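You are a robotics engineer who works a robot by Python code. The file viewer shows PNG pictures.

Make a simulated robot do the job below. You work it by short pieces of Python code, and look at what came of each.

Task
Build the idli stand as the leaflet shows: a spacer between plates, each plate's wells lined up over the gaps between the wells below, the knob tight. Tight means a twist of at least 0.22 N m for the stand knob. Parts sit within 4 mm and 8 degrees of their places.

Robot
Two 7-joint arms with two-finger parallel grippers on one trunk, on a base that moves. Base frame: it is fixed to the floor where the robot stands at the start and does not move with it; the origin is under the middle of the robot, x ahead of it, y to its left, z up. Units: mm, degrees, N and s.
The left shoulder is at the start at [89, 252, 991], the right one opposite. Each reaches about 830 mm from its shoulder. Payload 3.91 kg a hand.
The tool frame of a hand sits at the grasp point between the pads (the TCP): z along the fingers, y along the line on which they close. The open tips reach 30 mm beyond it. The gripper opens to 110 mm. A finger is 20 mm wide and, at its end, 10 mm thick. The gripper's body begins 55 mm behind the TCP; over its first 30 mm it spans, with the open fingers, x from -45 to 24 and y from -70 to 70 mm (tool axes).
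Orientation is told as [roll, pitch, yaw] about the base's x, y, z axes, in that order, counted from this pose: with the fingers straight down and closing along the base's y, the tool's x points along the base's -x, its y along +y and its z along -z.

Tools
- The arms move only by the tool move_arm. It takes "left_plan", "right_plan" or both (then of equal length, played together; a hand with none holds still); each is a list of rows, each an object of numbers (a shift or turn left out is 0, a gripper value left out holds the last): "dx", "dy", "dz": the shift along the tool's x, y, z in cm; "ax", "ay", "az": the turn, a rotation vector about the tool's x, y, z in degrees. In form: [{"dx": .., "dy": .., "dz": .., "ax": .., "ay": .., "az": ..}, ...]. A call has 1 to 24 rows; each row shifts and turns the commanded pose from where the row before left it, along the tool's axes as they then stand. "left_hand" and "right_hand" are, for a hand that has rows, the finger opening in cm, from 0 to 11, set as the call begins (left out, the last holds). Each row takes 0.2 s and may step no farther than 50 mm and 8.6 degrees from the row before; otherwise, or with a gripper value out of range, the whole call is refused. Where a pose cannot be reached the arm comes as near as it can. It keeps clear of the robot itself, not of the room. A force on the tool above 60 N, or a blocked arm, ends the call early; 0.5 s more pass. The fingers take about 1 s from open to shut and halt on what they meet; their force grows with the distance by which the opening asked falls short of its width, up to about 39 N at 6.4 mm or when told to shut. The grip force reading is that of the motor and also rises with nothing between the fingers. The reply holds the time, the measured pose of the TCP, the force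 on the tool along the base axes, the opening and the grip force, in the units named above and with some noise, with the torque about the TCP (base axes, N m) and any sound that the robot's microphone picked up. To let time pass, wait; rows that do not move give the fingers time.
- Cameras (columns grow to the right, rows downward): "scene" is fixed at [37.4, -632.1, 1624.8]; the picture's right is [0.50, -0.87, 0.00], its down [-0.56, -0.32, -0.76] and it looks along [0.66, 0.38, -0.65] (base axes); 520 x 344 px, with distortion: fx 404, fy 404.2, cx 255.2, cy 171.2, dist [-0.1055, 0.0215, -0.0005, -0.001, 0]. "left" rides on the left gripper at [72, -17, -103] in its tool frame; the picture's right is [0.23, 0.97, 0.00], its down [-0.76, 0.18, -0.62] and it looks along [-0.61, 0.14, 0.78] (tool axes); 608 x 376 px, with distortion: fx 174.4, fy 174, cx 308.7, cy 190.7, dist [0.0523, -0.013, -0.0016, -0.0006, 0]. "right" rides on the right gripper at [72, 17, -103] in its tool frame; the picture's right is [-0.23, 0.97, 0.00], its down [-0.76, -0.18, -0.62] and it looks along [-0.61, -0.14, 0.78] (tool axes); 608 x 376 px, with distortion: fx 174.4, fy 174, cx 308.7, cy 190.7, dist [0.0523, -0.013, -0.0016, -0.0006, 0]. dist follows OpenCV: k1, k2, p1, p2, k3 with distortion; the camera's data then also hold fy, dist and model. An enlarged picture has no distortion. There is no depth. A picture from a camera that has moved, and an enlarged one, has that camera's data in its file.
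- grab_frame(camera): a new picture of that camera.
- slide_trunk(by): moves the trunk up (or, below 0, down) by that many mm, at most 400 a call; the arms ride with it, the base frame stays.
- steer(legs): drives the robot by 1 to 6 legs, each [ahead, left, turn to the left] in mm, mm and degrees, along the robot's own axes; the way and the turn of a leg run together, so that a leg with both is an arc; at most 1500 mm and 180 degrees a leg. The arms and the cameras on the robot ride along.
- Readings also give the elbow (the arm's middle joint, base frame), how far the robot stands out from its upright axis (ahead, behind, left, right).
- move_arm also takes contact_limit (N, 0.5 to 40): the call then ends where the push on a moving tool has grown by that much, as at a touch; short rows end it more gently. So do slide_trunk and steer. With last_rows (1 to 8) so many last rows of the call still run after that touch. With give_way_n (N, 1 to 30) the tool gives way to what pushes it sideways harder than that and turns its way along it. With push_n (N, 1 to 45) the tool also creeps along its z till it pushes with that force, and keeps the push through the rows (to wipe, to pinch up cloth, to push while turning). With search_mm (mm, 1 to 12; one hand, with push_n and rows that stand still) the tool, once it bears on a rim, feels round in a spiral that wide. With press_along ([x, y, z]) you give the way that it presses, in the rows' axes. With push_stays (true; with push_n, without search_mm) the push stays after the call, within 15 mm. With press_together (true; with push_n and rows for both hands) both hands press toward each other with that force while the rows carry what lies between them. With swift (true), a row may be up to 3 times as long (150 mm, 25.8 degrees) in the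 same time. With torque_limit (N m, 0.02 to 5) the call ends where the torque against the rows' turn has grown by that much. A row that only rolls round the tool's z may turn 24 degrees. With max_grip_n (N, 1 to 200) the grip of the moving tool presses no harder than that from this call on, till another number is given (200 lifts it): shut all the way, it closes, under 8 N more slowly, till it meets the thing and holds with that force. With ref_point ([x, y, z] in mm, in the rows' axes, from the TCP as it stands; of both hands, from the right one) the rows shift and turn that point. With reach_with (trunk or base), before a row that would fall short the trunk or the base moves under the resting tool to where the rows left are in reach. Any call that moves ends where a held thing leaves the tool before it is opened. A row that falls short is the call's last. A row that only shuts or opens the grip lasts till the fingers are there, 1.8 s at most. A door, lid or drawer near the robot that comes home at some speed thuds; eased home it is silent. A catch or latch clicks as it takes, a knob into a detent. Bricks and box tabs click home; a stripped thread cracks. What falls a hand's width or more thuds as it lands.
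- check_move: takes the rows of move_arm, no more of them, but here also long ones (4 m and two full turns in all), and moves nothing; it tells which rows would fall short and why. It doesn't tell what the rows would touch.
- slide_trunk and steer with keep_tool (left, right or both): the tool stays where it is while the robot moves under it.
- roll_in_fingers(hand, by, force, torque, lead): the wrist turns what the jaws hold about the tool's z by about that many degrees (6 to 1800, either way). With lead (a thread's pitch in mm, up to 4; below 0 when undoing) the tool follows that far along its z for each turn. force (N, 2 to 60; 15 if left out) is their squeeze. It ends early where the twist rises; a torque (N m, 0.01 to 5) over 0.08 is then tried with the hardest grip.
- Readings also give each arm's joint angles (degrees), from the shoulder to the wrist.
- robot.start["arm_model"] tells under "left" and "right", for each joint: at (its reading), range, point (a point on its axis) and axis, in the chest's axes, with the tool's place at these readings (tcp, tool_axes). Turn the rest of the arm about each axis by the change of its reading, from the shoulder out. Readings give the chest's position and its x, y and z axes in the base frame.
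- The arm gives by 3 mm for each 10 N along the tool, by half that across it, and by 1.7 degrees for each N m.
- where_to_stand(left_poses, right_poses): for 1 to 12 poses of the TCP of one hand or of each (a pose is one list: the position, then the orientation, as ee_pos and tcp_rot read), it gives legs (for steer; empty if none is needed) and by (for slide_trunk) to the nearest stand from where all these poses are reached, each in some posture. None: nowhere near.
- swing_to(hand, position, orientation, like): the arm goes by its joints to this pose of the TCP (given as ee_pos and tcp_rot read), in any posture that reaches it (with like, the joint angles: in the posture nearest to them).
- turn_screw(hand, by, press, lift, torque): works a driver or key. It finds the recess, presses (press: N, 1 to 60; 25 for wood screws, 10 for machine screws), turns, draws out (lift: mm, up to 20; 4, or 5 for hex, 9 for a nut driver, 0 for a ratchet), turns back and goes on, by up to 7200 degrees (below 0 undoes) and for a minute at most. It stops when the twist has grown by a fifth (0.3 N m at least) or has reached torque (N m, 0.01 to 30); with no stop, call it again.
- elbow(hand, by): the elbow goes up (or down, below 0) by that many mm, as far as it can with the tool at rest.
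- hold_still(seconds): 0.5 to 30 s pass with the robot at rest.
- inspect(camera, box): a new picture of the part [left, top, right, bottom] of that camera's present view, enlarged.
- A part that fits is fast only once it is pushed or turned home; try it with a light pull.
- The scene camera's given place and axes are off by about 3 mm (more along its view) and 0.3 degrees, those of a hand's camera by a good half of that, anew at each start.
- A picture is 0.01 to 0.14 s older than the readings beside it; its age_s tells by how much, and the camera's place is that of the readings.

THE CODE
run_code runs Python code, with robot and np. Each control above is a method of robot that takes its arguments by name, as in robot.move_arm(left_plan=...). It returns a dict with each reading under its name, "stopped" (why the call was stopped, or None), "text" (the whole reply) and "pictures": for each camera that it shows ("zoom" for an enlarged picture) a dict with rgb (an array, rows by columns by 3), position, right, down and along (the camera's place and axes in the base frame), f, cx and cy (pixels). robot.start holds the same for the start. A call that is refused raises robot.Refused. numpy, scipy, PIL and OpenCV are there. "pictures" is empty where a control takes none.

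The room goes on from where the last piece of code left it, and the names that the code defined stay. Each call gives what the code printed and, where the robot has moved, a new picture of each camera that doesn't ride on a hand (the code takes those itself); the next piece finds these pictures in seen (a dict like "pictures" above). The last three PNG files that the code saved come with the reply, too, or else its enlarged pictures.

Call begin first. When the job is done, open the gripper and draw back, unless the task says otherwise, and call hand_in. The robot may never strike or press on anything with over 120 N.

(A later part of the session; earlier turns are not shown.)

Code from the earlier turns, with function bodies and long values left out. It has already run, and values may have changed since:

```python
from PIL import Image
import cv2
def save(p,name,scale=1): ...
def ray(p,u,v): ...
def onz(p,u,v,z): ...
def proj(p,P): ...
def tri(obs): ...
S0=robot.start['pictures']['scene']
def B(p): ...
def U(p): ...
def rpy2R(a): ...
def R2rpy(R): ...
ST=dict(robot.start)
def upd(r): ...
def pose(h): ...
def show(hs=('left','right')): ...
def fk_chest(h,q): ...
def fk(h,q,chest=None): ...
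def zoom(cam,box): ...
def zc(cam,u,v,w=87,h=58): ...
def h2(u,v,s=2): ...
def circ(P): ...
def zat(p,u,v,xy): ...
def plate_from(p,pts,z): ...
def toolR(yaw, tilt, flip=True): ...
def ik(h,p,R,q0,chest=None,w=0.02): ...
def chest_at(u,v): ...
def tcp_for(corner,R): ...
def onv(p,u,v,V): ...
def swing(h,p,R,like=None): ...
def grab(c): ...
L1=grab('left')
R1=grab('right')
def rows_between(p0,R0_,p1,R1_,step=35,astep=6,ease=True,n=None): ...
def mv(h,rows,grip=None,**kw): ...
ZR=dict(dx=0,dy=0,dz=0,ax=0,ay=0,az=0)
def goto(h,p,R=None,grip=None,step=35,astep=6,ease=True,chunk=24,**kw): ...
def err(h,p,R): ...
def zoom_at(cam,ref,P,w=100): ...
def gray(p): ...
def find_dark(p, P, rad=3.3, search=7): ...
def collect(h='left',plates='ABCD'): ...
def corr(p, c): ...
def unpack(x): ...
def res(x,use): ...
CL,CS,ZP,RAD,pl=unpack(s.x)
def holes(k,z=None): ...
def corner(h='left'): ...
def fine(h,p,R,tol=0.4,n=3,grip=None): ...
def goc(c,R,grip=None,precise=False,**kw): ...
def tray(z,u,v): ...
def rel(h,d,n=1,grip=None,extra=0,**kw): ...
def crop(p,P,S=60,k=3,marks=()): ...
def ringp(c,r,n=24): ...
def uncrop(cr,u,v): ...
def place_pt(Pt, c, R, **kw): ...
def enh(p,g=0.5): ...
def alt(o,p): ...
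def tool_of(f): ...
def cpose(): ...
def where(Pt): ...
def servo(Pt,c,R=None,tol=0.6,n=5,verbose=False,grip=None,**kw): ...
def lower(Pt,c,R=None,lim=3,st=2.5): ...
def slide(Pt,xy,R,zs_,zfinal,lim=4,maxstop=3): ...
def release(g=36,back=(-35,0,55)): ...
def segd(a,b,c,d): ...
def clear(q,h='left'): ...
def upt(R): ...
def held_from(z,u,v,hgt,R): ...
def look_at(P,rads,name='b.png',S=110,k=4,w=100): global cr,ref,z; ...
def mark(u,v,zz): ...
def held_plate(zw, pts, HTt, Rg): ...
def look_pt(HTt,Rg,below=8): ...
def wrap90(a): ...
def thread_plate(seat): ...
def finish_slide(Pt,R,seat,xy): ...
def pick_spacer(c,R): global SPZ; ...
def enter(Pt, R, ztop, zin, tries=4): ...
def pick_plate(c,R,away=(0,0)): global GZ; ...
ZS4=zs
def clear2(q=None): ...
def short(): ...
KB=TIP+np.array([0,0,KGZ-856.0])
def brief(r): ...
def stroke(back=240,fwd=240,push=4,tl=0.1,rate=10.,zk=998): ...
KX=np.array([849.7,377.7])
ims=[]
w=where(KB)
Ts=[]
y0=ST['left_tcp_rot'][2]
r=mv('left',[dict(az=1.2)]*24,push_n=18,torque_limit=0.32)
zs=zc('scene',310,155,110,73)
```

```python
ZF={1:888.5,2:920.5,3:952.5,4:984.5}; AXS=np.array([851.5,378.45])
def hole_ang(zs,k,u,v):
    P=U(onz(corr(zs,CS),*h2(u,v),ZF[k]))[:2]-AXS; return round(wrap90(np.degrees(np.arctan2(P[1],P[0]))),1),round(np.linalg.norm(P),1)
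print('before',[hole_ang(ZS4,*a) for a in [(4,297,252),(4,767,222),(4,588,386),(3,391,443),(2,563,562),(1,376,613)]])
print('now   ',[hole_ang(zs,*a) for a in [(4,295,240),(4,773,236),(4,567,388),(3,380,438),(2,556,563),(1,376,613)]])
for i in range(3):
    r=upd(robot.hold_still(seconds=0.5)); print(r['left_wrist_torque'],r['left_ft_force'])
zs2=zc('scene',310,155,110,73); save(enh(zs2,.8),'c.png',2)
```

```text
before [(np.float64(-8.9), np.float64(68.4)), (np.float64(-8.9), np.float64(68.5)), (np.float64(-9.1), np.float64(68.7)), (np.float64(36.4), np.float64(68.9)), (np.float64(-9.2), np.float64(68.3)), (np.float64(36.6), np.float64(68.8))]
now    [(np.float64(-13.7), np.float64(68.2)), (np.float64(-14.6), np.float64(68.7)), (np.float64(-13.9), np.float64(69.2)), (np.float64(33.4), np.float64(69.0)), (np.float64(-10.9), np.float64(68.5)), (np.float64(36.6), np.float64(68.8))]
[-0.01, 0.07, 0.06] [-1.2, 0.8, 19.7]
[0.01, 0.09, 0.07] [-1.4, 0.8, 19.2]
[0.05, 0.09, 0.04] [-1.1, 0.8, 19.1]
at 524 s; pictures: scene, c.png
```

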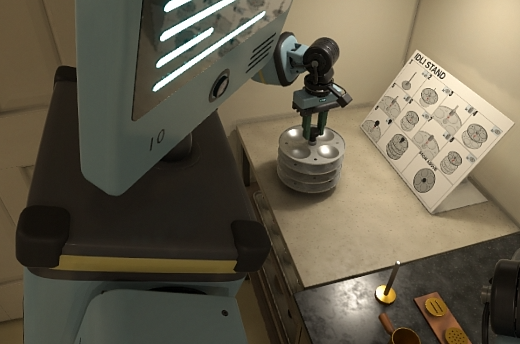

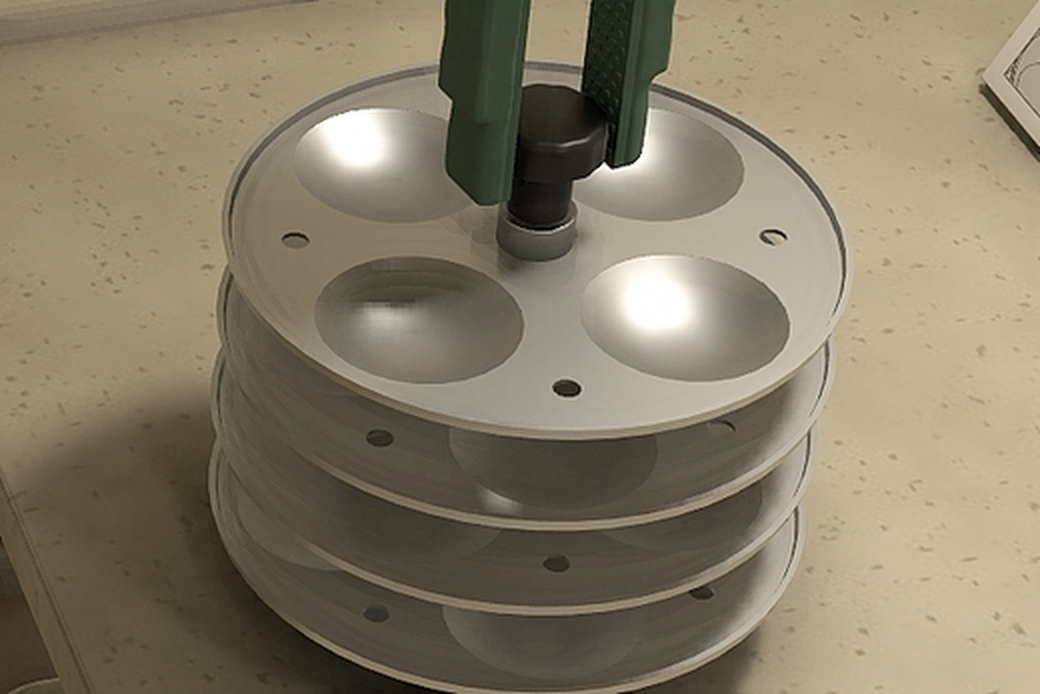

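```python
rel('left',[0,0,5],n=3,extra=1); show(['left'])
mv('left',[ZR]*3,grip=44); r=mv('left',[dict(az=-150/8)]*8); print(r['stopped'],short())
print(servo(KB,[*KX,996],None,tol=0.8,n=5)); show(['left'])
RRt=toolR(68,50); CR_=np.array([-10,0,30.])
def gor(c,R,**kw): return goto('right',B(c)-R@CR_,R,**kw)
def rcorner():
    p,R=pose('right'); return U(p+R@CR_)
gor([860,-60,1140],toolR(40,45),grip=0,step=30); show(['right']); print(short())
gor([815,200,1080],RRt,step=25); show(['right']); print(short())
f=grab('right'); save(f,'a.png',2)
```

```text
left uvz [ 848.7  378.  1040.4] z [ 0.003 -0.005 -1.   ] x [ 0.182 -0.983  0.005] elb [ 607.  547. 1145.] q [ 89.  63. -56. 108. -95. 106. -38.] open 31.9 gf 38.9 F [0.4 3.  8.9] T [-0.04 -0.01  0.05]
None []
[850.75710224 379.45888391 995.98986876]
left uvz [ 848.9  379.9 1040.1] z [ 0.    -0.004 -1.   ] x [ 0.34   0.94  -0.003] elb [ 606.  550. 1147.] q [ 90.  63. -57. 108. -95. 106. 111.] open 43.8 gf 0.0 F [ 0.9 -0.2 -0.4] T [0.02 0.04 0.  ]
right uvz [ 851.8  -70.4 1169.7] z [ 0.54   0.454 -0.708] x [0.539 0.46  0.706] elb [ 722. -395. 1111.] q [  90.   31.  -43.  127. -116.   96.   37.] open 0.1 gf 27.4 F [-0.5 -0.2  1.5] T [-0.01  0.04 -0.01]
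[]
right uvz [ 807.   184.3 1106.9] z [ 0.287  0.712 -0.641] x [0.237 0.596 0.767] elb [ 753. -218. 1077.] q [  88.    1.  -62.  108. -128.   76.   24.] open 0.1 gf 27.3 F [ 0.4 -0.5 -0.3] T [0.01 0.01 0.02]
[]
at 537 s; pictures: scene, a.png
```

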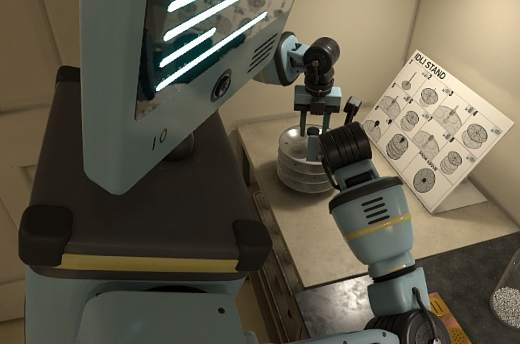

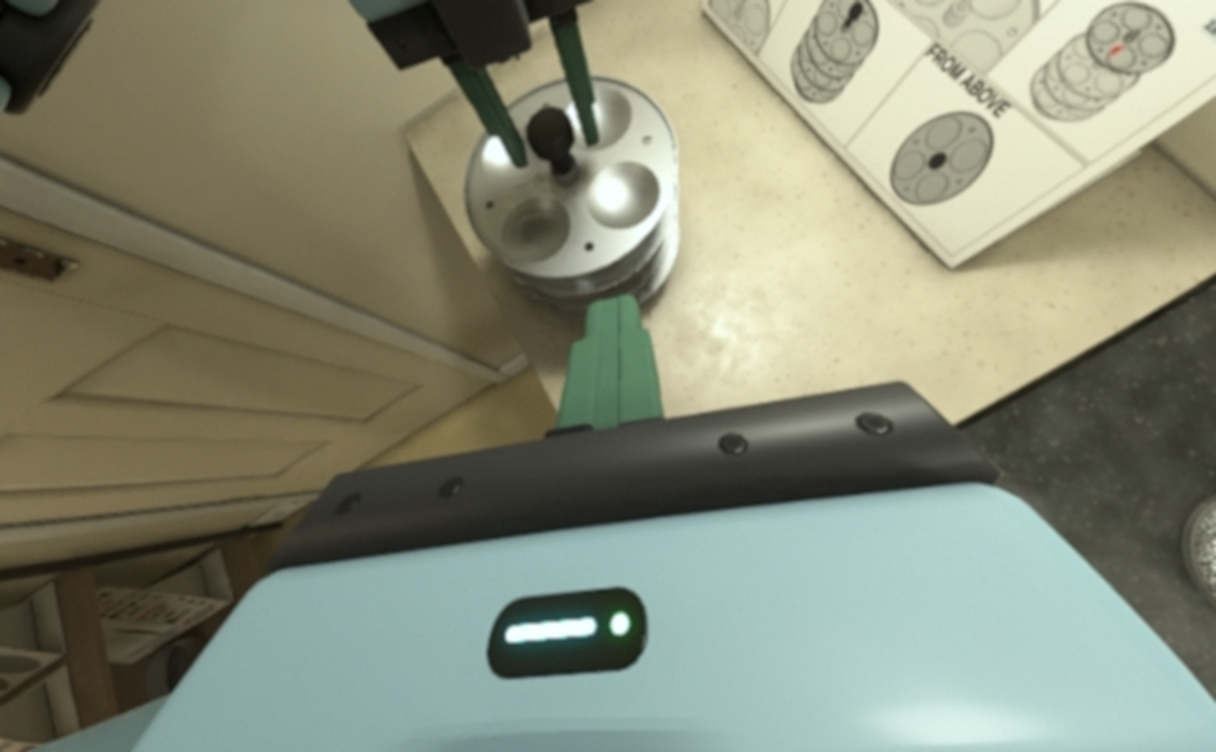

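```python
X,e=tri([(corr(L1,CL),*h2(900,373)),(R1,*h2(302,262)),(corr(S0,CS),398,262)]); PLG=U(X); print('plunger top',PLG.round(),np.round(e,1))
def rclear():
    p,R,pts=fk('right',ST['right_joint angles']); el,wr=U(pts[3]),U(pts[5]); return round(segd(el,wr,PLG,PLG-[0,0,100])),el.round(),wr.round()
print(rclear())
r=upd(robot.elbow(hand='right',by=90)); show(['right']); print(rclear())
aa=np.radians(-104); PR=np.array([850.3+71*np.cos(aa),377.7+71*np.sin(aa)])
gor([PR[0]-8,PR[1]-25,1030],RRt,step=20); show(['right']); print(rclear(),short())
gor([PR[0],PR[1],1002],RRt,step=10,contact_limit=3); show(['right']); print(rclear(),short(),rcorner())
f=grab('right'); save(f,'a.png',2); f=grab('left'); save(f,'b.png',2)
```

```text
plunger top [875. -27. 982.] [0.7 2.1 2.2]
(216, array([ 751., -218., 1076.]), array([ 752.,   50., 1229.]))
right uvz [ 807.1  184.  1106.9] z [ 0.287  0.713 -0.64 ] x [0.243 0.592 0.768] elb [ 771. -254. 1160.] q [ 103.    7.  -77.  108. -120.   61.   35.] open 0.1 gf 27.3 F [0.1 0.2 0.3] T [-0.01 -0.01  0.04]
(251, array([ 771., -251., 1158.]), array([ 752.,   49., 1229.]))
right uvz [ 820.   270.2 1058.7] z [ 0.292  0.71  -0.641] x [0.237 0.596 0.767] elb [ 760. -171. 1137.] q [  99.   -7.  -82.   90. -126.   56.   33.] open 0.1 gf 27.3 F [ 0.1  0.4 -0.6] T [-0.04 -0.   -0.01]
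(207, array([ 761., -171., 1136.]), array([ 764.,  135., 1181.])) []
right uvz [ 825.6  293.  1027.2] z [ 0.285  0.711 -0.643] x [0.245 0.594 0.766] elb [ 750. -147. 1124.] q [  97.  -10.  -84.   83. -127.   51.   31.] open 0.1 gf 27.8 F [0.8 0.1 0.1] T [0.   0.01 0.01]
(191, array([ 753., -149., 1124.]), array([ 772.,  158., 1150.])) [] [ 831.73206157  308.40877608 1000.25639721]
at 542 s; pictures: scene, a.png, b.png
```

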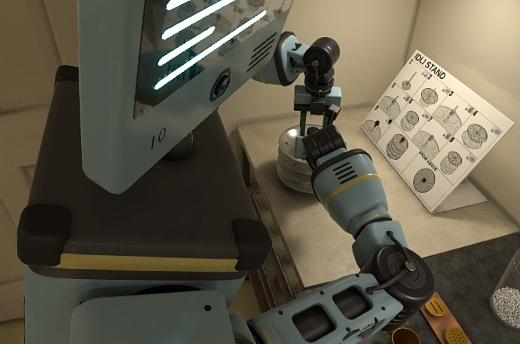

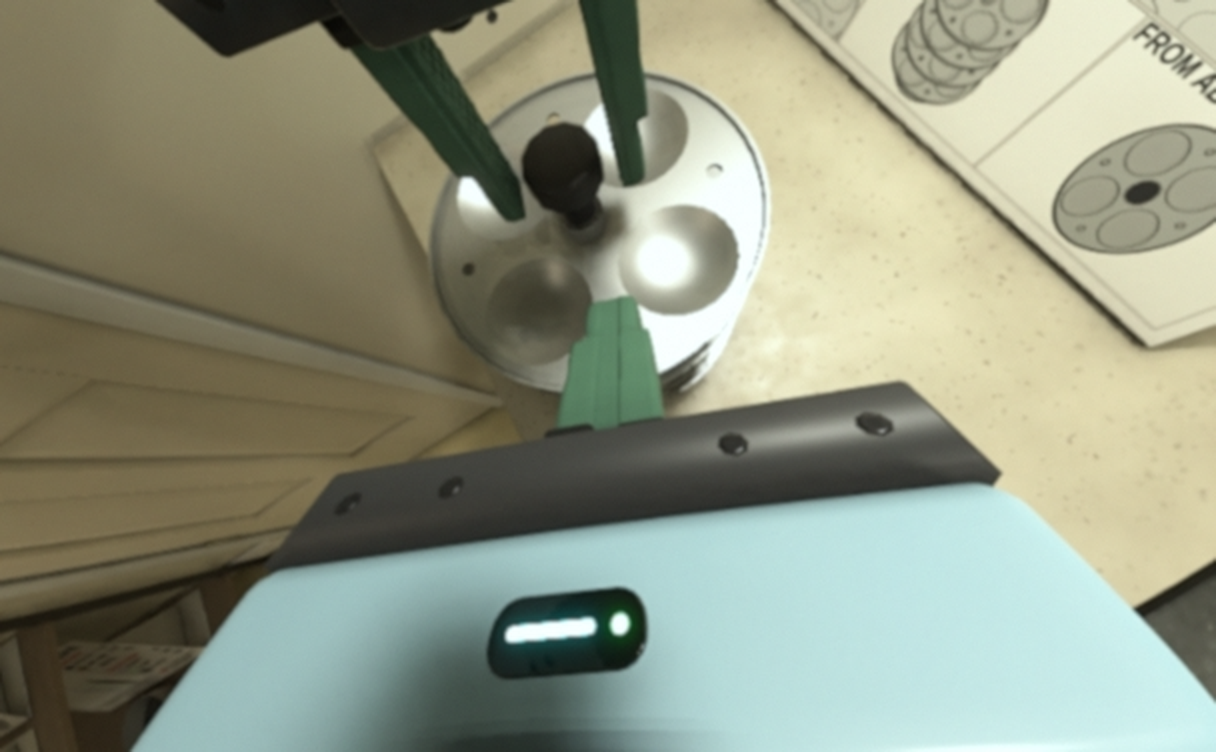

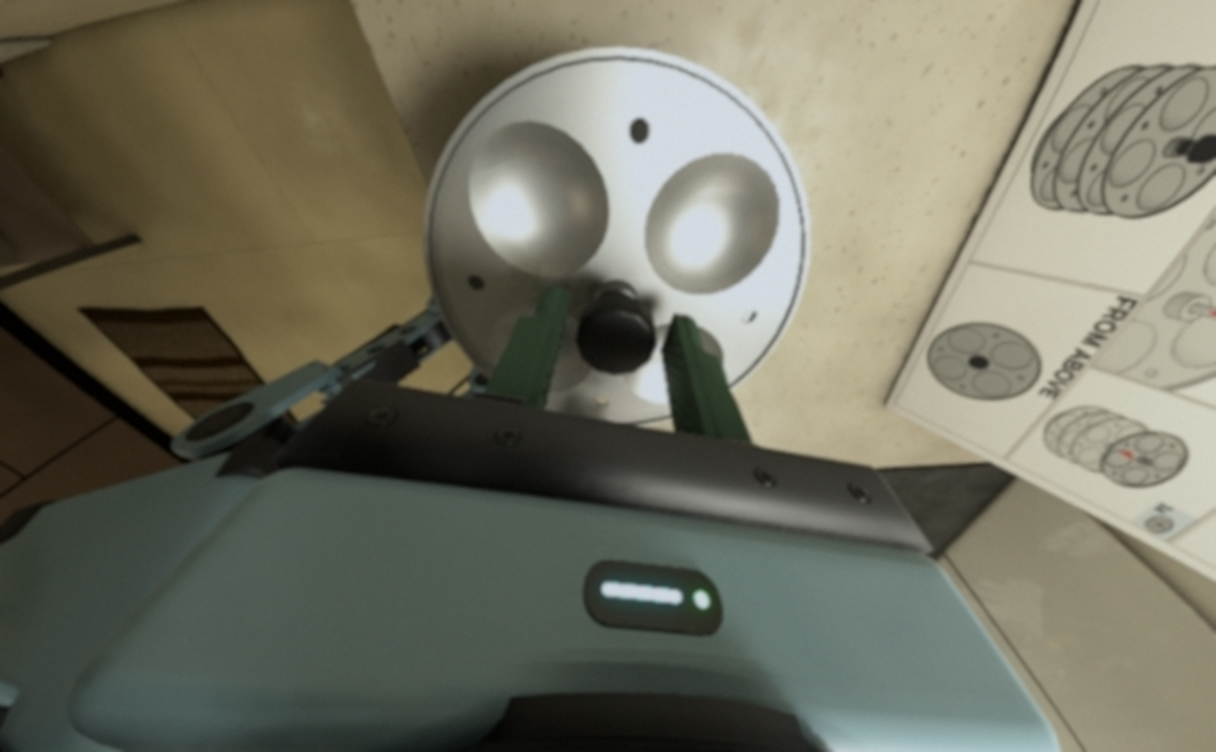

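```python
from scipy.ndimage import map_coordinates
from scipy.optimize import minimize
def plate_fit(q,zf=984.5,a0=-12,c0=(850.3,377.7),name=None):
    g=cv2.GaussianBlur(np.log(gray(q)+20),(0,0),1.0); G=np.hypot(cv2.Sobel(g,cv2.CV_64F,1,0),cv2.Sobel(g,cv2.CV_64F,0,1)); G=np.minimum(G,0.5); G=cv2.GaussianBlur(G,(0,0),1.2)
    t=np.linspace(0,2*np.pi,60,endpoint=False); t2=t[::2]
    def pts(x):
        a,cx,cy,rc,rw=x; P=[]
        for i in range(4):
            b=np.radians(a+90*i); P.append(np.c_[cx+68.4*np.cos(b)+3.6*np.cos(t2),cy+68.4*np.sin(b)+3.6*np.sin(t2)])
            b+=np.pi/4; P.append(np.c_[cx+rc*np.cos(b)+rw*np.cos(t),cy+rc*np.sin(b)+rw*np.sin(t)])
        P=np.vstack(P); return proj(q,B(np.c_[P,np.full(len(P),zf)]))
    def f(x):
        uv=pts(x); return -map_coordinates(G,[uv[:,1],uv[:,0]],order=1,cval=0).mean()
    cand=sorted(((f([a,c0[0]+dx,c0[1]+dy,52,28.5]),a,dx,dy) for a in np.arange(a0-10,a0+10,1.) for dx in(-3,-1.5,0,1.5,3) for dy in (-3,-1.5,0,1.5,3)))[:4]
    best=min((minimize(f,[a,c0[0]+dx,c0[1]+dy,52,28.5],method='Nelder-Mead',options=dict(initial_simplex=np.array([a,c0[0]+dx,c0[1]+dy,52,28.5])+np.vstack([np.zeros(5),np.eye(5)]),xatol=.02,fatol=1e-6)) for _,a,dx,dy in cand),key=lambda s:s.fun)
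    if name:
        im=cv2.resize(q['rgb'],None,fx=2,fy=2,interpolation=cv2.INTER_CUBIC)
        for u,v in pts(best.x)*2+.5: cv2.circle(im,(int(round(u)),int(round(v))),1,(255,0,0),-1)
        Image.fromarray(im).save(name)
    return best.x.round(2),round(-best.fun,3)
def top_angle(name=None,cam='right'):
    f=grab(cam); z=zoom_at(cam,f,B([850,378,984]),300); return plate_fit(corr(z,CL) if cam=='left' else z,name=name)
print(servo(KB,[*KX,996],None,tol=0.7,n=4))
mv('left',[ZR]*3,grip=0); r=mv('left',[ZR]*6,push_n=12,push_stays=True); show(['left'])
print('before',top_angle(),top_angle(cam='left'))
r=rel('right',[0,0,-20],n=20,contact_limit=2.5); print(r['stopped'],rcorner())
pa=[float(x) for x in pose('right')[1].T@np.array([0,0,-1.])]
r=mv('right',[ZR]*8,push_n=6,press_along=pa,push_stays=True); show(); print(rcorner()); print([l for l in r['text'].split('\n') if 'press' in l or 'mean' in l])
print(top_angle('a.png'),top_angle('b.png',cam='left'))
```

```text
[849.8532473  377.23238846 995.04371156]
left uvz [ 848.6  377.1 1041.2] z [ 0.001 -0.002 -1.   ] x [ 0.34   0.94  -0.002] elb [ 608.  551. 1149.] q [ 90.  63. -57. 108. -95. 106. 112.] open 31.7 gf 39.0 F [-0.1  1.  10.8] T [ 0.08  0.14 -0.01]
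before (array([-13.67, 848.24, 384.02,  54.52,  30.1 ]), np.float64(0.278)) (array([-14.24, 849.48, 376.76,  52.11,  28.82]), np.float64(0.372))
stopped in row 16 (right hand): the force on the tool changed by as much as was asked; the commanded pose now lies on the row's line, as far along as the tool got [831.36948374 307.26082744 988.48532849]
left uvz [ 848.5  377.  1041.2] z [ 0.006 -0.    -1.   ] x [0.34  0.94  0.002] elb [ 608.  551. 1149.] q [ 90.  63. -57. 108. -95. 106. 111.] open 31.7 gf 38.5 F [-0.2  1.2 12.1] T [0.03 0.16 0.01]
right uvz [ 826.   292.2 1013.8] z [ 0.287  0.714 -0.639] x [0.243 0.591 0.769] elb [ 748. -151. 1114.] q [  95.  -10.  -85.   83. -129.   50.   31.] open 0.1 gf 27.4 F [-0.8  0.6  6.3] T [ 0.08 -0.03 -0.01]
[832.20999895 307.69046917 986.94343691]
['left_mean force: [0.85, 0.29, 11.81]', 'left_still pressing with: 12', 'right_mean force: [0.16, -0.23, 5.25]', 'right_still pressing with: 6']
(array([-13.79, 848.8 , 383.15,  54.31,  30.01]), np.float64(0.275)) (array([-14.19, 849.48, 375.77,  52.02,  28.79]), np.float64(0.381))
at 550 s; pictures: scene, a.png, b.png
```

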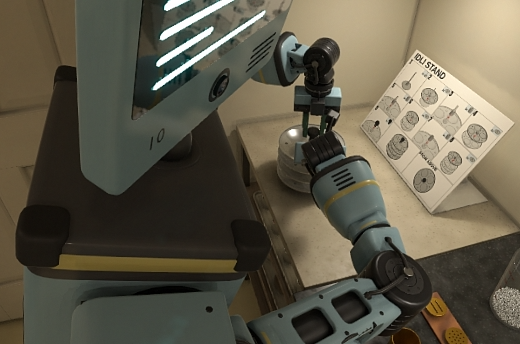

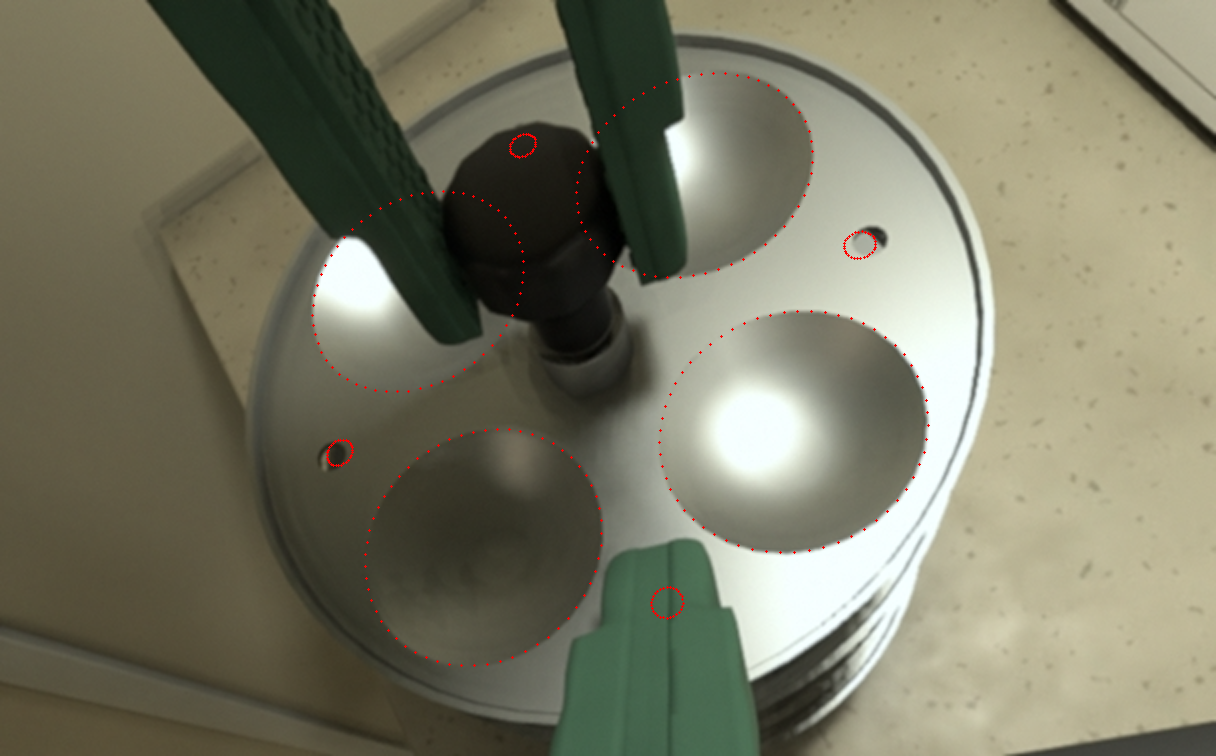

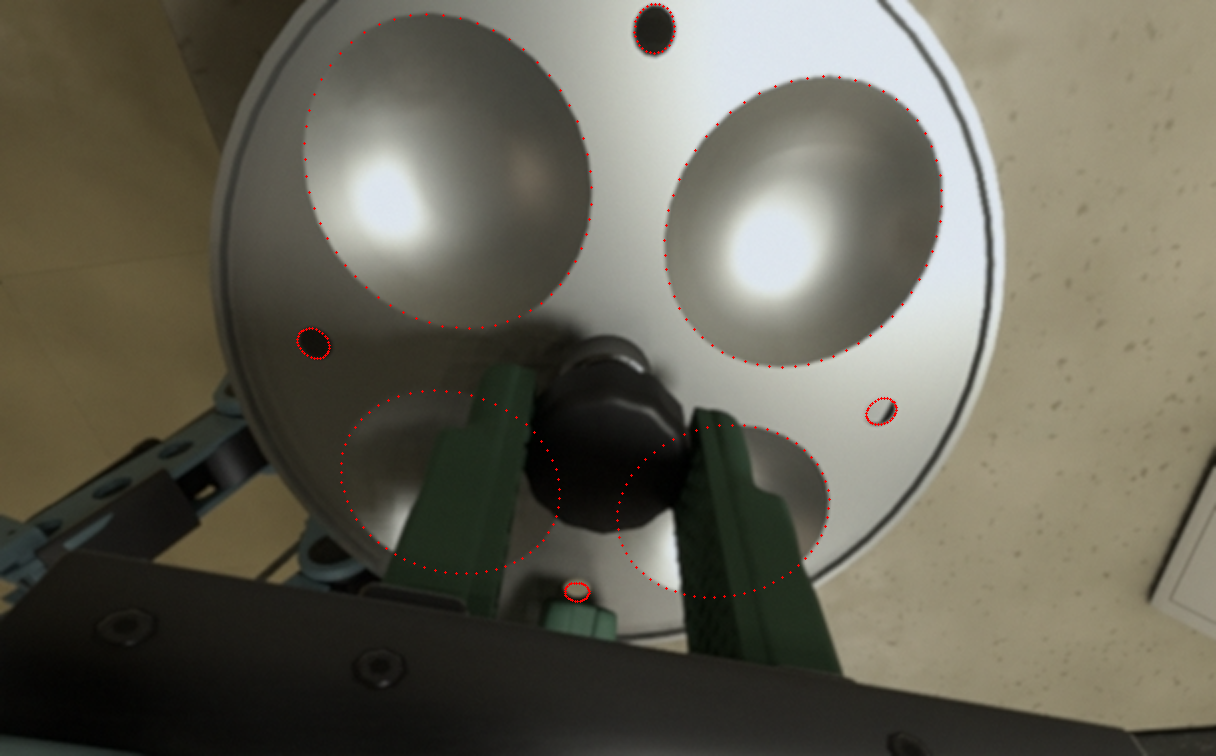

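```python
def drag(mm,n=20,push=7):
    w=rcorner(); rad=w[:2]-[849.7,377]; rad/=np.linalg.norm(rad); t=np.array([-rad[1],rad[0],0])
    pa=[float(x) for x in pose('right')[1].T@np.array([0,0,-1.])]
    r=rel('right',t*mm,n=n,extra=3,push_n=push,press_along=pa,push_stays=True)
    print('moved',(rcorner()-w).round(1),'F',U(ST['right_ft_force']).round(1),'leftT',ST['left_wrist_torque'],'leftF',U(ST['left_ft_force']).round(1),r['stopped'])
drag(6.5); print(top_angle('b.png',cam='left'))
zs=zc('scene',310,160,110,73); save(enh(zs,.8),'c.png',2)
```

```text
moved [ 3.5 -2.2  0.3] F [ 0.2 -0.1  7.3] leftT [0.13, 0.03, 0.0] leftF [ 1.3 -0.2 12. ] None
(array([-13.87, 849.56, 375.87,  51.99,  28.79]), np.float64(0.38))
at 555 s; pictures: scene, b.png, c.png
```

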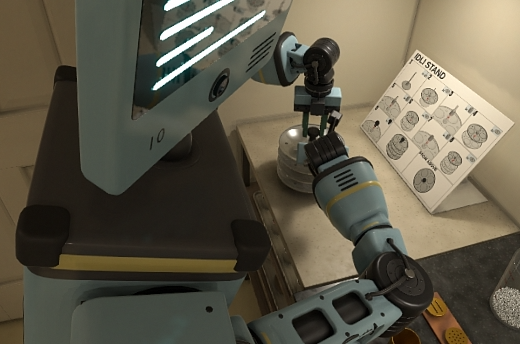

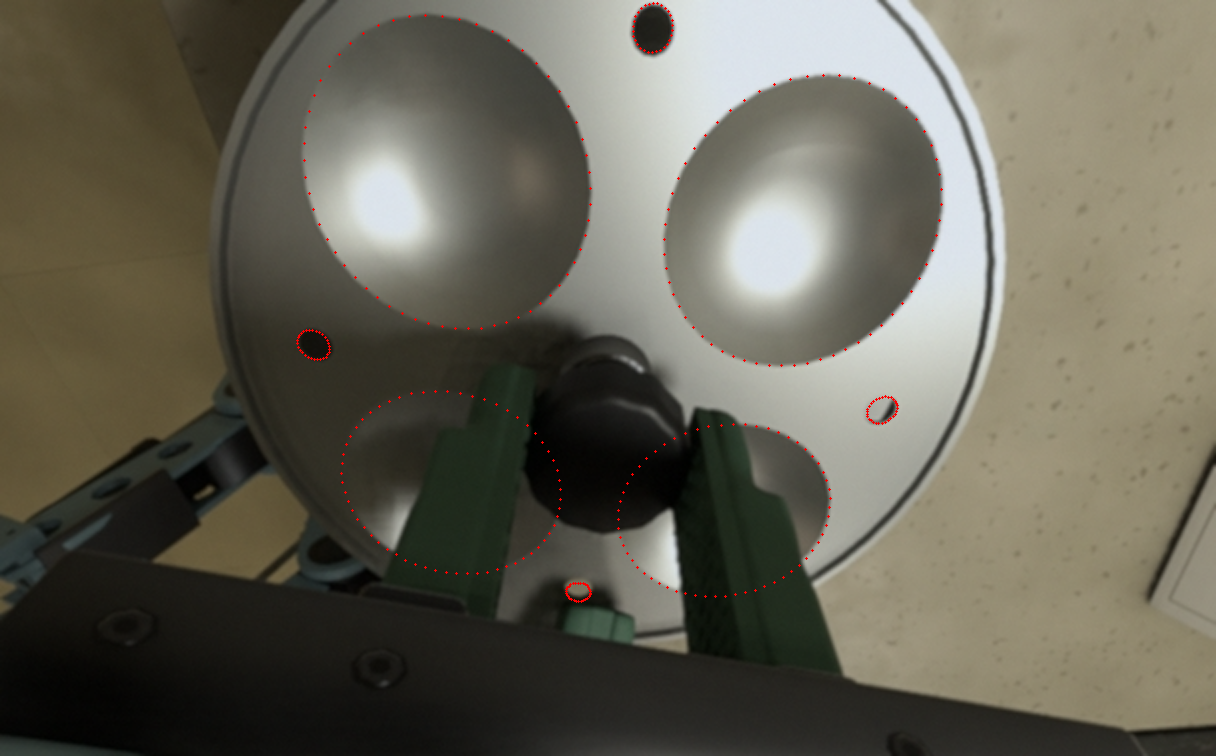

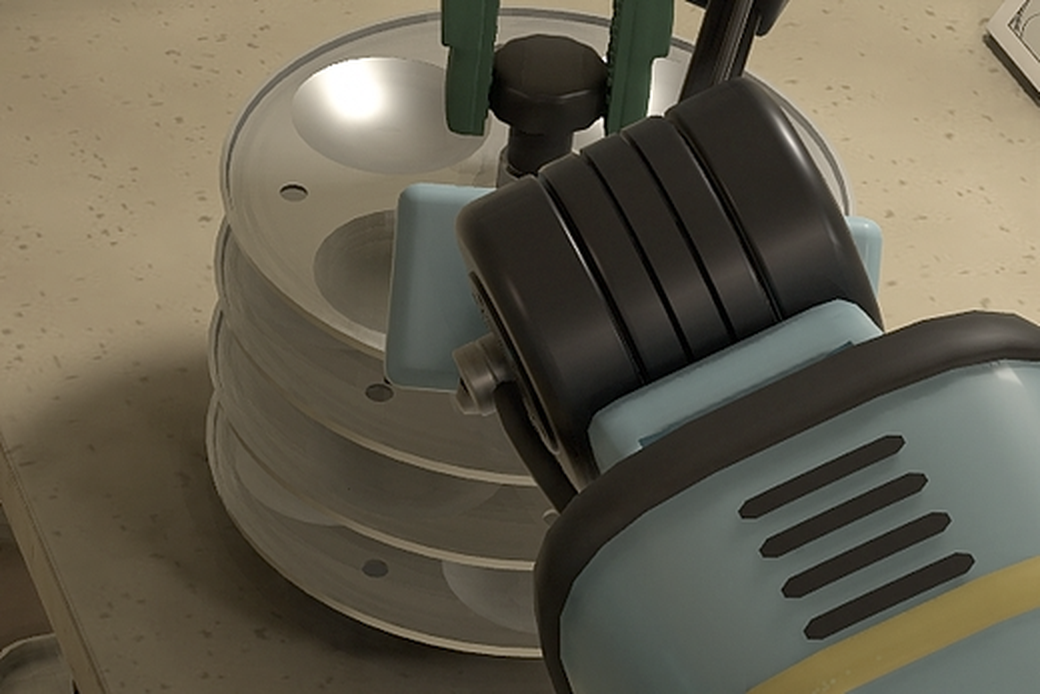

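```python
rel('right',[0,0,16],n=4); RRt=toolR(85,55)
aw=np.radians(-59); WC=np.array([849.7+52*np.cos(aw),377+52*np.sin(aw)]); TT=np.array([-np.sin(aw),np.cos(aw),0])
P0=WC+TT[:2]*10-10*np.array([np.cos(np.radians(-5)),np.sin(np.radians(-5))])
gor([P0[0],P0[1],1002],RRt,step=10,astep=4,contact_limit=4); show(['right']); print(rclear(),short(),rcorner(),P0)
p,R=pose('right'); r=mv('right',rows_between(p,R,B([*P0,982])-RRt@CR_,RRt,n=14,ease=False),contact_limit=2.5); print(r['stopped'],rcorner())
f=grab('right'); z=zoom_at('right',f,B([860,350,984]),260); save(z,'a.png',2)
print(top_angle('b.png',cam='left')); show(['left'])
```

```text
right uvz [ 874.3  318.4 1029.1] z [ 0.071  0.817 -0.572] x [0.045 0.57  0.82 ] elb [ 741. -121. 1113.] q [ 94. -16. -78.  60. -97.  43. -19.] open 0.1 gf 27.6 F [-0.7  0.6 -0.2] T [-0.   -0.01 -0.01]
(168, array([ 740., -121., 1116.]), array([ 860.,  163., 1138.])) [] [ 876.02783083  337.21804077 1003.73452332] [875.09170592 338.44923854]
None [875.81072788 339.07049353 981.13560787]
(array([-13.86, 849.6 , 375.78,  52.  ,  28.81]), np.float64(0.382))
left uvz [ 848.5  377.  1041.1] z [ 0.006 -0.    -1.   ] x [0.339 0.941 0.002] elb [ 608.  551. 1149.] q [ 90.  63. -57. 108. -95. 106. 112.] open 31.7 gf 39.4 F [ 0.1  1.3 12. ] T [0.06 0.06 0.  ]
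at 562 s; pictures: scene, a.png, b.png
```

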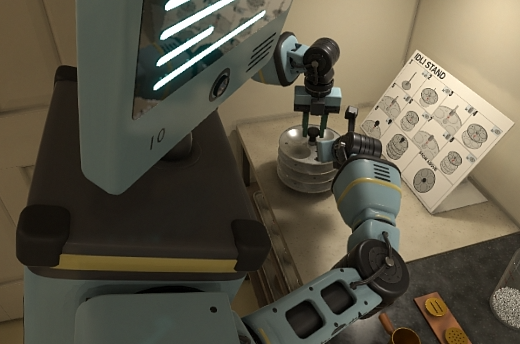

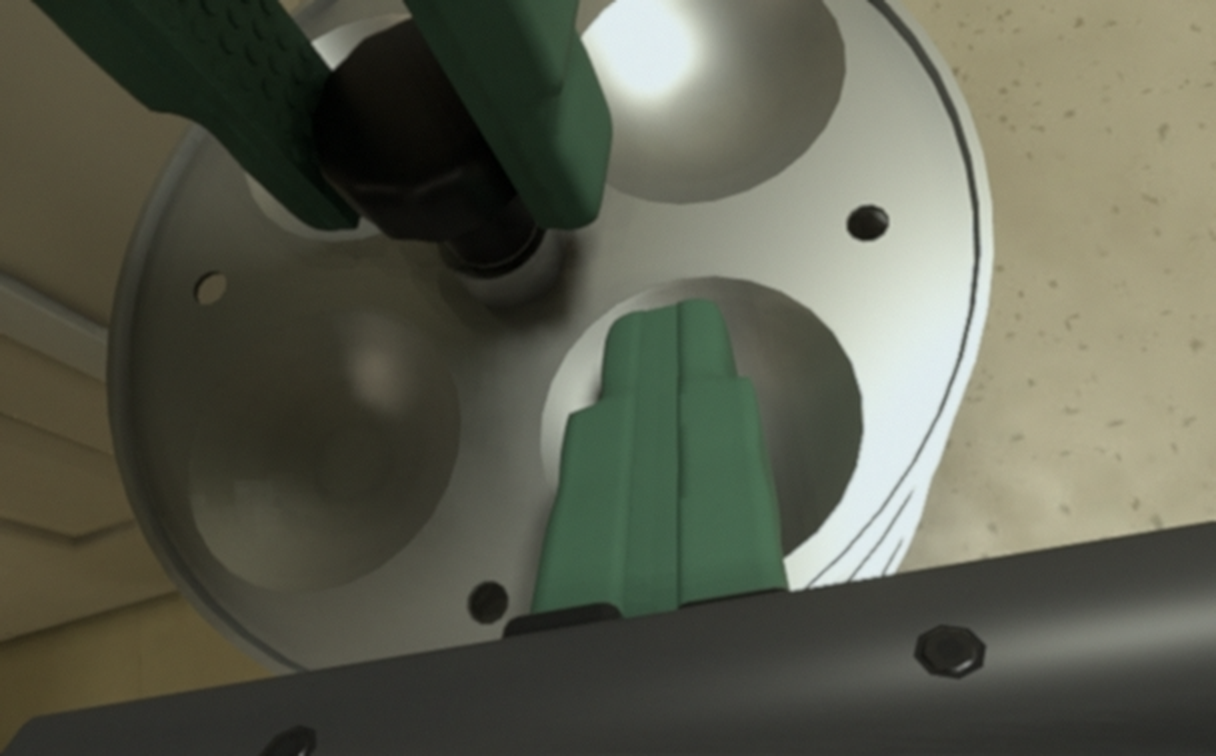

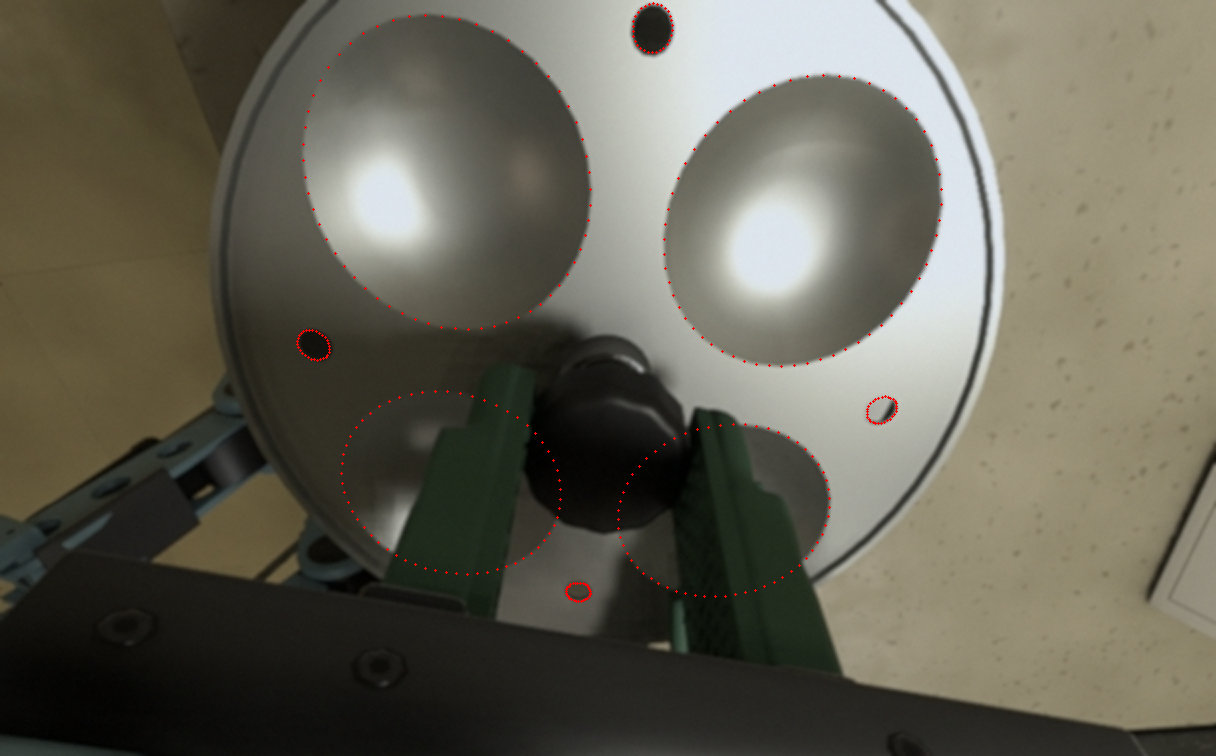

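```python
r=rel('right',TT*22,n=22,contact_limit=2.0); print(r['stopped'],rcorner().round(1),U(ST['right_ft_force']).round(1), top_angle(cam='left')[0])
for i in range(8):
    r=rel('right',TT*1.5,n=5,extra=3); a_=top_angle(cam='left')[0]
    F=U(ST['right_ft_force']); print(rcorner().round(1),'F',F.round(1),'leftT',ST['left_wrist_torque'],'leftF',U(ST['left_ft_force']).round(1),a_)
    if a_[0]>-9.3 or np.linalg.norm(F)>12: break
f=grab('right'); z=zoom_at('right',f,B([860,350,984]),260); save(z,'a.png',2)
zs=zc('scene',310,160,110,73); save(enh(zs,.8),'c.png',2)
```

```text
stopped in row 12 (right hand): the force on the tool changed by as much as was asked; the commanded pose now lies on the row's line, as far along as the tool got [882.3 344.  981.3] [ 0.3 -1.1  1.5] [-13.75 849.61 374.48  52.57  29.09]
[883.4 343.9 981.5] F [ 0.8 -0.3  2.4] leftT [0.09, -0.03, 0.03] leftF [-1.1  0.5 11.6] [-12.93 849.74 374.59  52.54  29.07]
[883.7 344.2 981.5] F [-1.8 -0.5  1. ] leftT [0.1, 0.02, 0.03] leftF [ 0.4  0.4 11.8] [-12.62 849.73 374.49  52.56  29.08]
[884.4 346.4 980.5] F [-1.8 -0.7  1. ] leftT [0.09, 0.03, 0.02] leftF [ 0.1  0.2 11.4] [-11.9  849.79 374.59  52.54  29.09]
[886.2 346.1 982.7] F [-1.3  0.1 -0.4] leftT [0.08, 0.01, 0.03] leftF [-0.2  0.8 11.9] [-11.27 849.81 374.53  52.58  29.1 ]
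[886.5 345.8 982.7] F [-1.1  1.3  0.6] leftT [0.05, 0.04, 0.03] leftF [ 0.3 -0.1 12. ] [-11.15 849.86 374.59  52.54  29.07]
[885.1 345.1 981.7] F [-1.6  1.6  1.1] leftT [0.09, 0.02, 0.04] leftF [ 0.6  0.1 12.2] [-10.94 849.93 374.59  52.54  29.07]
[885.3 345.2 981.5] F [-3.1  0.6  1. ] leftT [0.09, 0.04, 0.05] leftF [ 1.1  0.1 10.5] [-10.83 850.02 374.61  52.53  29.08]
[886.6 344.4 980.7] F [-2.4  0.8  1.1] leftT [0.05, 0.0, 0.04] leftF [ 1.5  1.5 12.2] [-10.52 850.02 374.56  52.53  29.06]
at 579 s; pictures: scene, a.png, c.png
```

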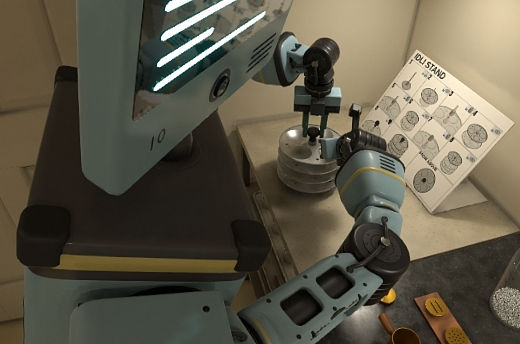

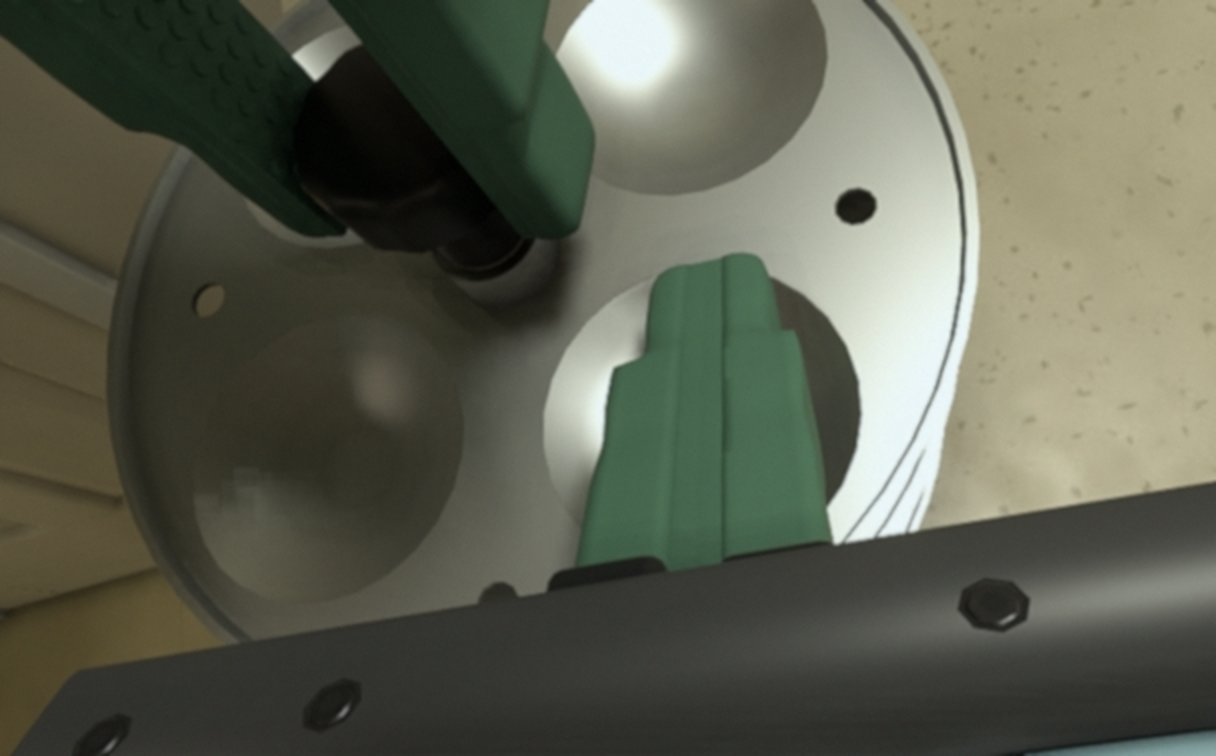

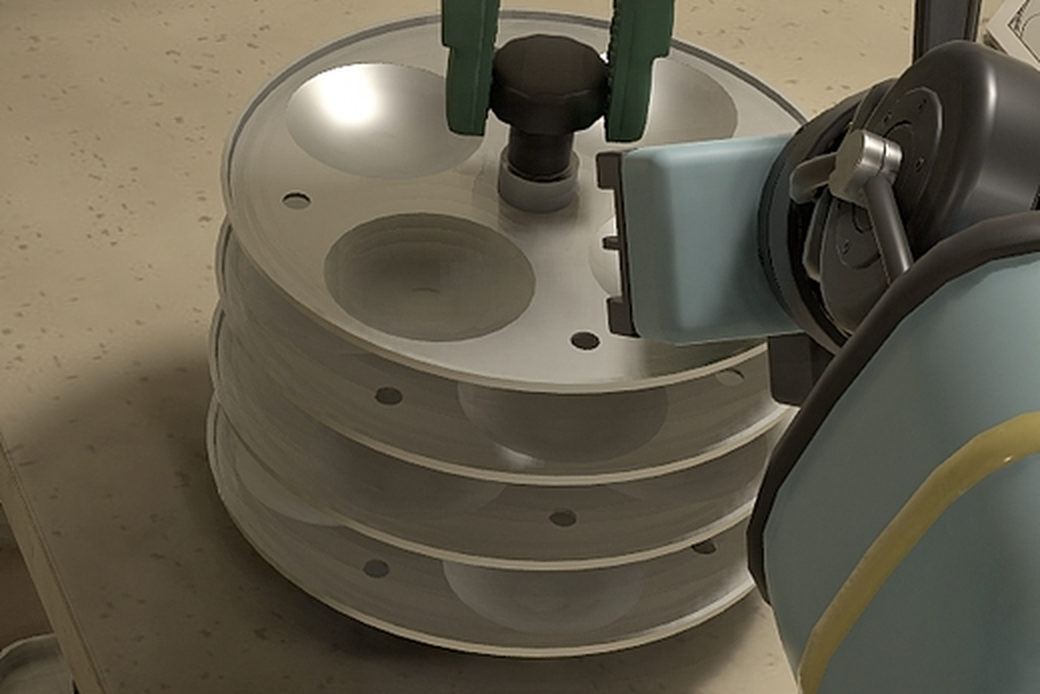

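```python
for i in range(4):
    r=rel('right',TT*2.5,n=6,extra=3); a_=top_angle(cam='left')[0]
    F=U(ST['right_ft_force']); print(rcorner().round(1),'F',F.round(1),'leftT',ST['left_wrist_torque'],a_)
    if a_[0]>-8.6 or np.linalg.norm(F)>12: break
def tight(deg,n,tl,push=18):
    y0=ST['left_tcp_rot'][2]; r=mv('left',[dict(az=deg/n)]*n,push_n=push,torque_limit=tl)
    print('turned',round((y0-ST['left_tcp_rot'][2]+180)%360-180,1),'T',ST['left_wrist_torque'],'F',U(ST['left_ft_force']).round(1),'rightF',U(ST['right_ft_force']).round(1),r['stopped'],short())
    print('   top',top_angle(cam='left')[0]); return r
mv('left',[ZR]*4,push_n=18,push_stays=True)
r=tight(30,10,0.30)
zs=zc('scene',310,160,110,73); save(enh(zs,.8),'c.png',2)
```

```text
[886.6 344.2 980.8] F [-2.5  0.6  1.3] leftT [0.05, 0.0, 0.05] [-10.42 850.05 374.53  52.55  29.08]
[886.7 344.1 980.8] F [-2.5  1.5  1.4] leftT [0.06, 0.0, 0.04] [-10.42 849.54 376.45  52.3   28.93]
[886.8 344.1 980.8] F [-2.4  0.8  1.1] leftT [0.06, 0.05, 0.02] [-10.41 849.56 376.44  52.31  28.93]
[886.9 344.1 980.8] F [-2.2  2.3  2. ] leftT [0.04, 0.02, 0.05] [-10.38 849.6  376.42  52.3   28.93]
turned 29.5 T [-0.06, 0.01, 0.13] F [-0.4  1.6 17. ] rightF [-2.8  0.1  1.1] None []
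   top [-10.84 849.3  376.23  52.28  28.93]
at 590 s; pictures: scene, c.png
```

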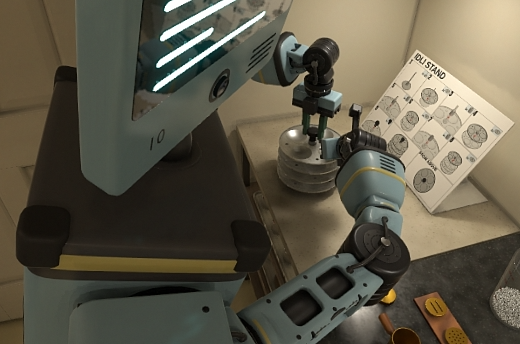

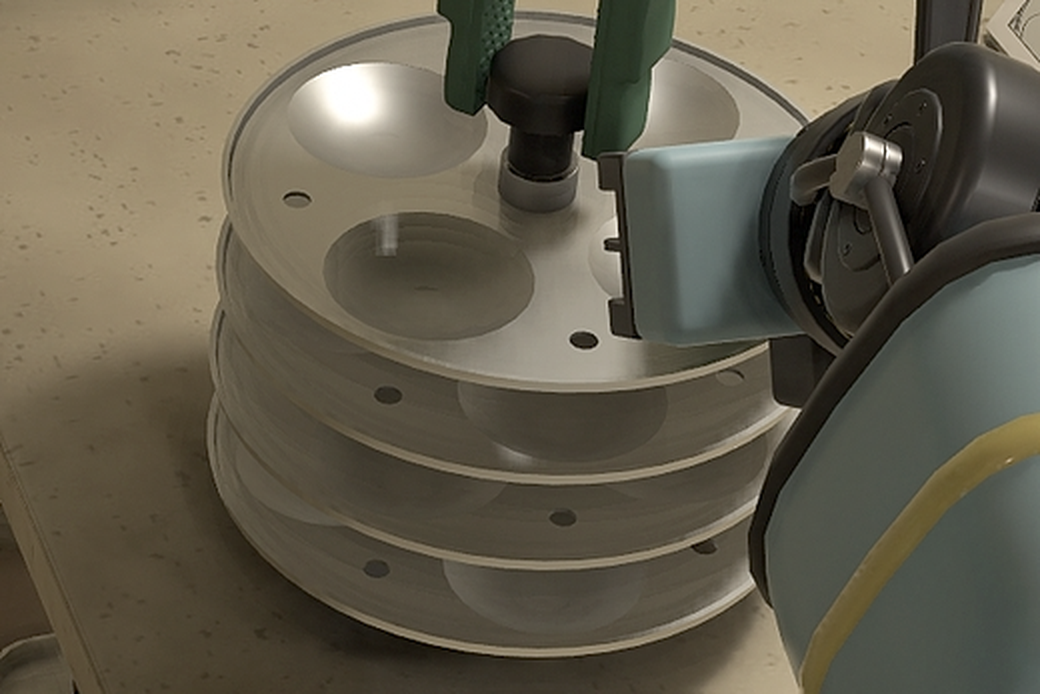

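```python
print([l for l in ST['text'].split('\n') if 'allow' in l])
for i in range(3):
    T0=ST['left_wrist_torque'][2]
    r=tight(30,10,max(0.08,0.37-T0))
    if r['stopped'] or short() or ST['left_wrist_torque'][2]>0.3: break
zs=zc('scene',310,160,110,73); save(enh(zs,.8),'c.png',2)
```

```text
["left joints allow a turn about the tool's z of: [250.0, -90.0]"]
turned 29.8 T [-0.07, 0.02, 0.18] F [-0.8  1.1 16.8] rightF [-1.6 -1.4  1.5] None []
   top [-11.21 848.32 376.88  52.14  28.86]
turned 29.9 T [-0.05, 0.06, 0.21] F [ 0.6  3.1 17.4] rightF [-2.1 -2.1  1.4] None []
   top [-11.32 850.58 376.38  52.43  28.99]
turned 30.3 T [-0.03, 0.06, 0.22] F [ 0.1  3.7 16.8] rightF [-0.7 -1.7 -0.1] None []
   top [-11.69 849.03 376.82  52.26  28.86]
at 597 s; pictures: scene, c.png
```

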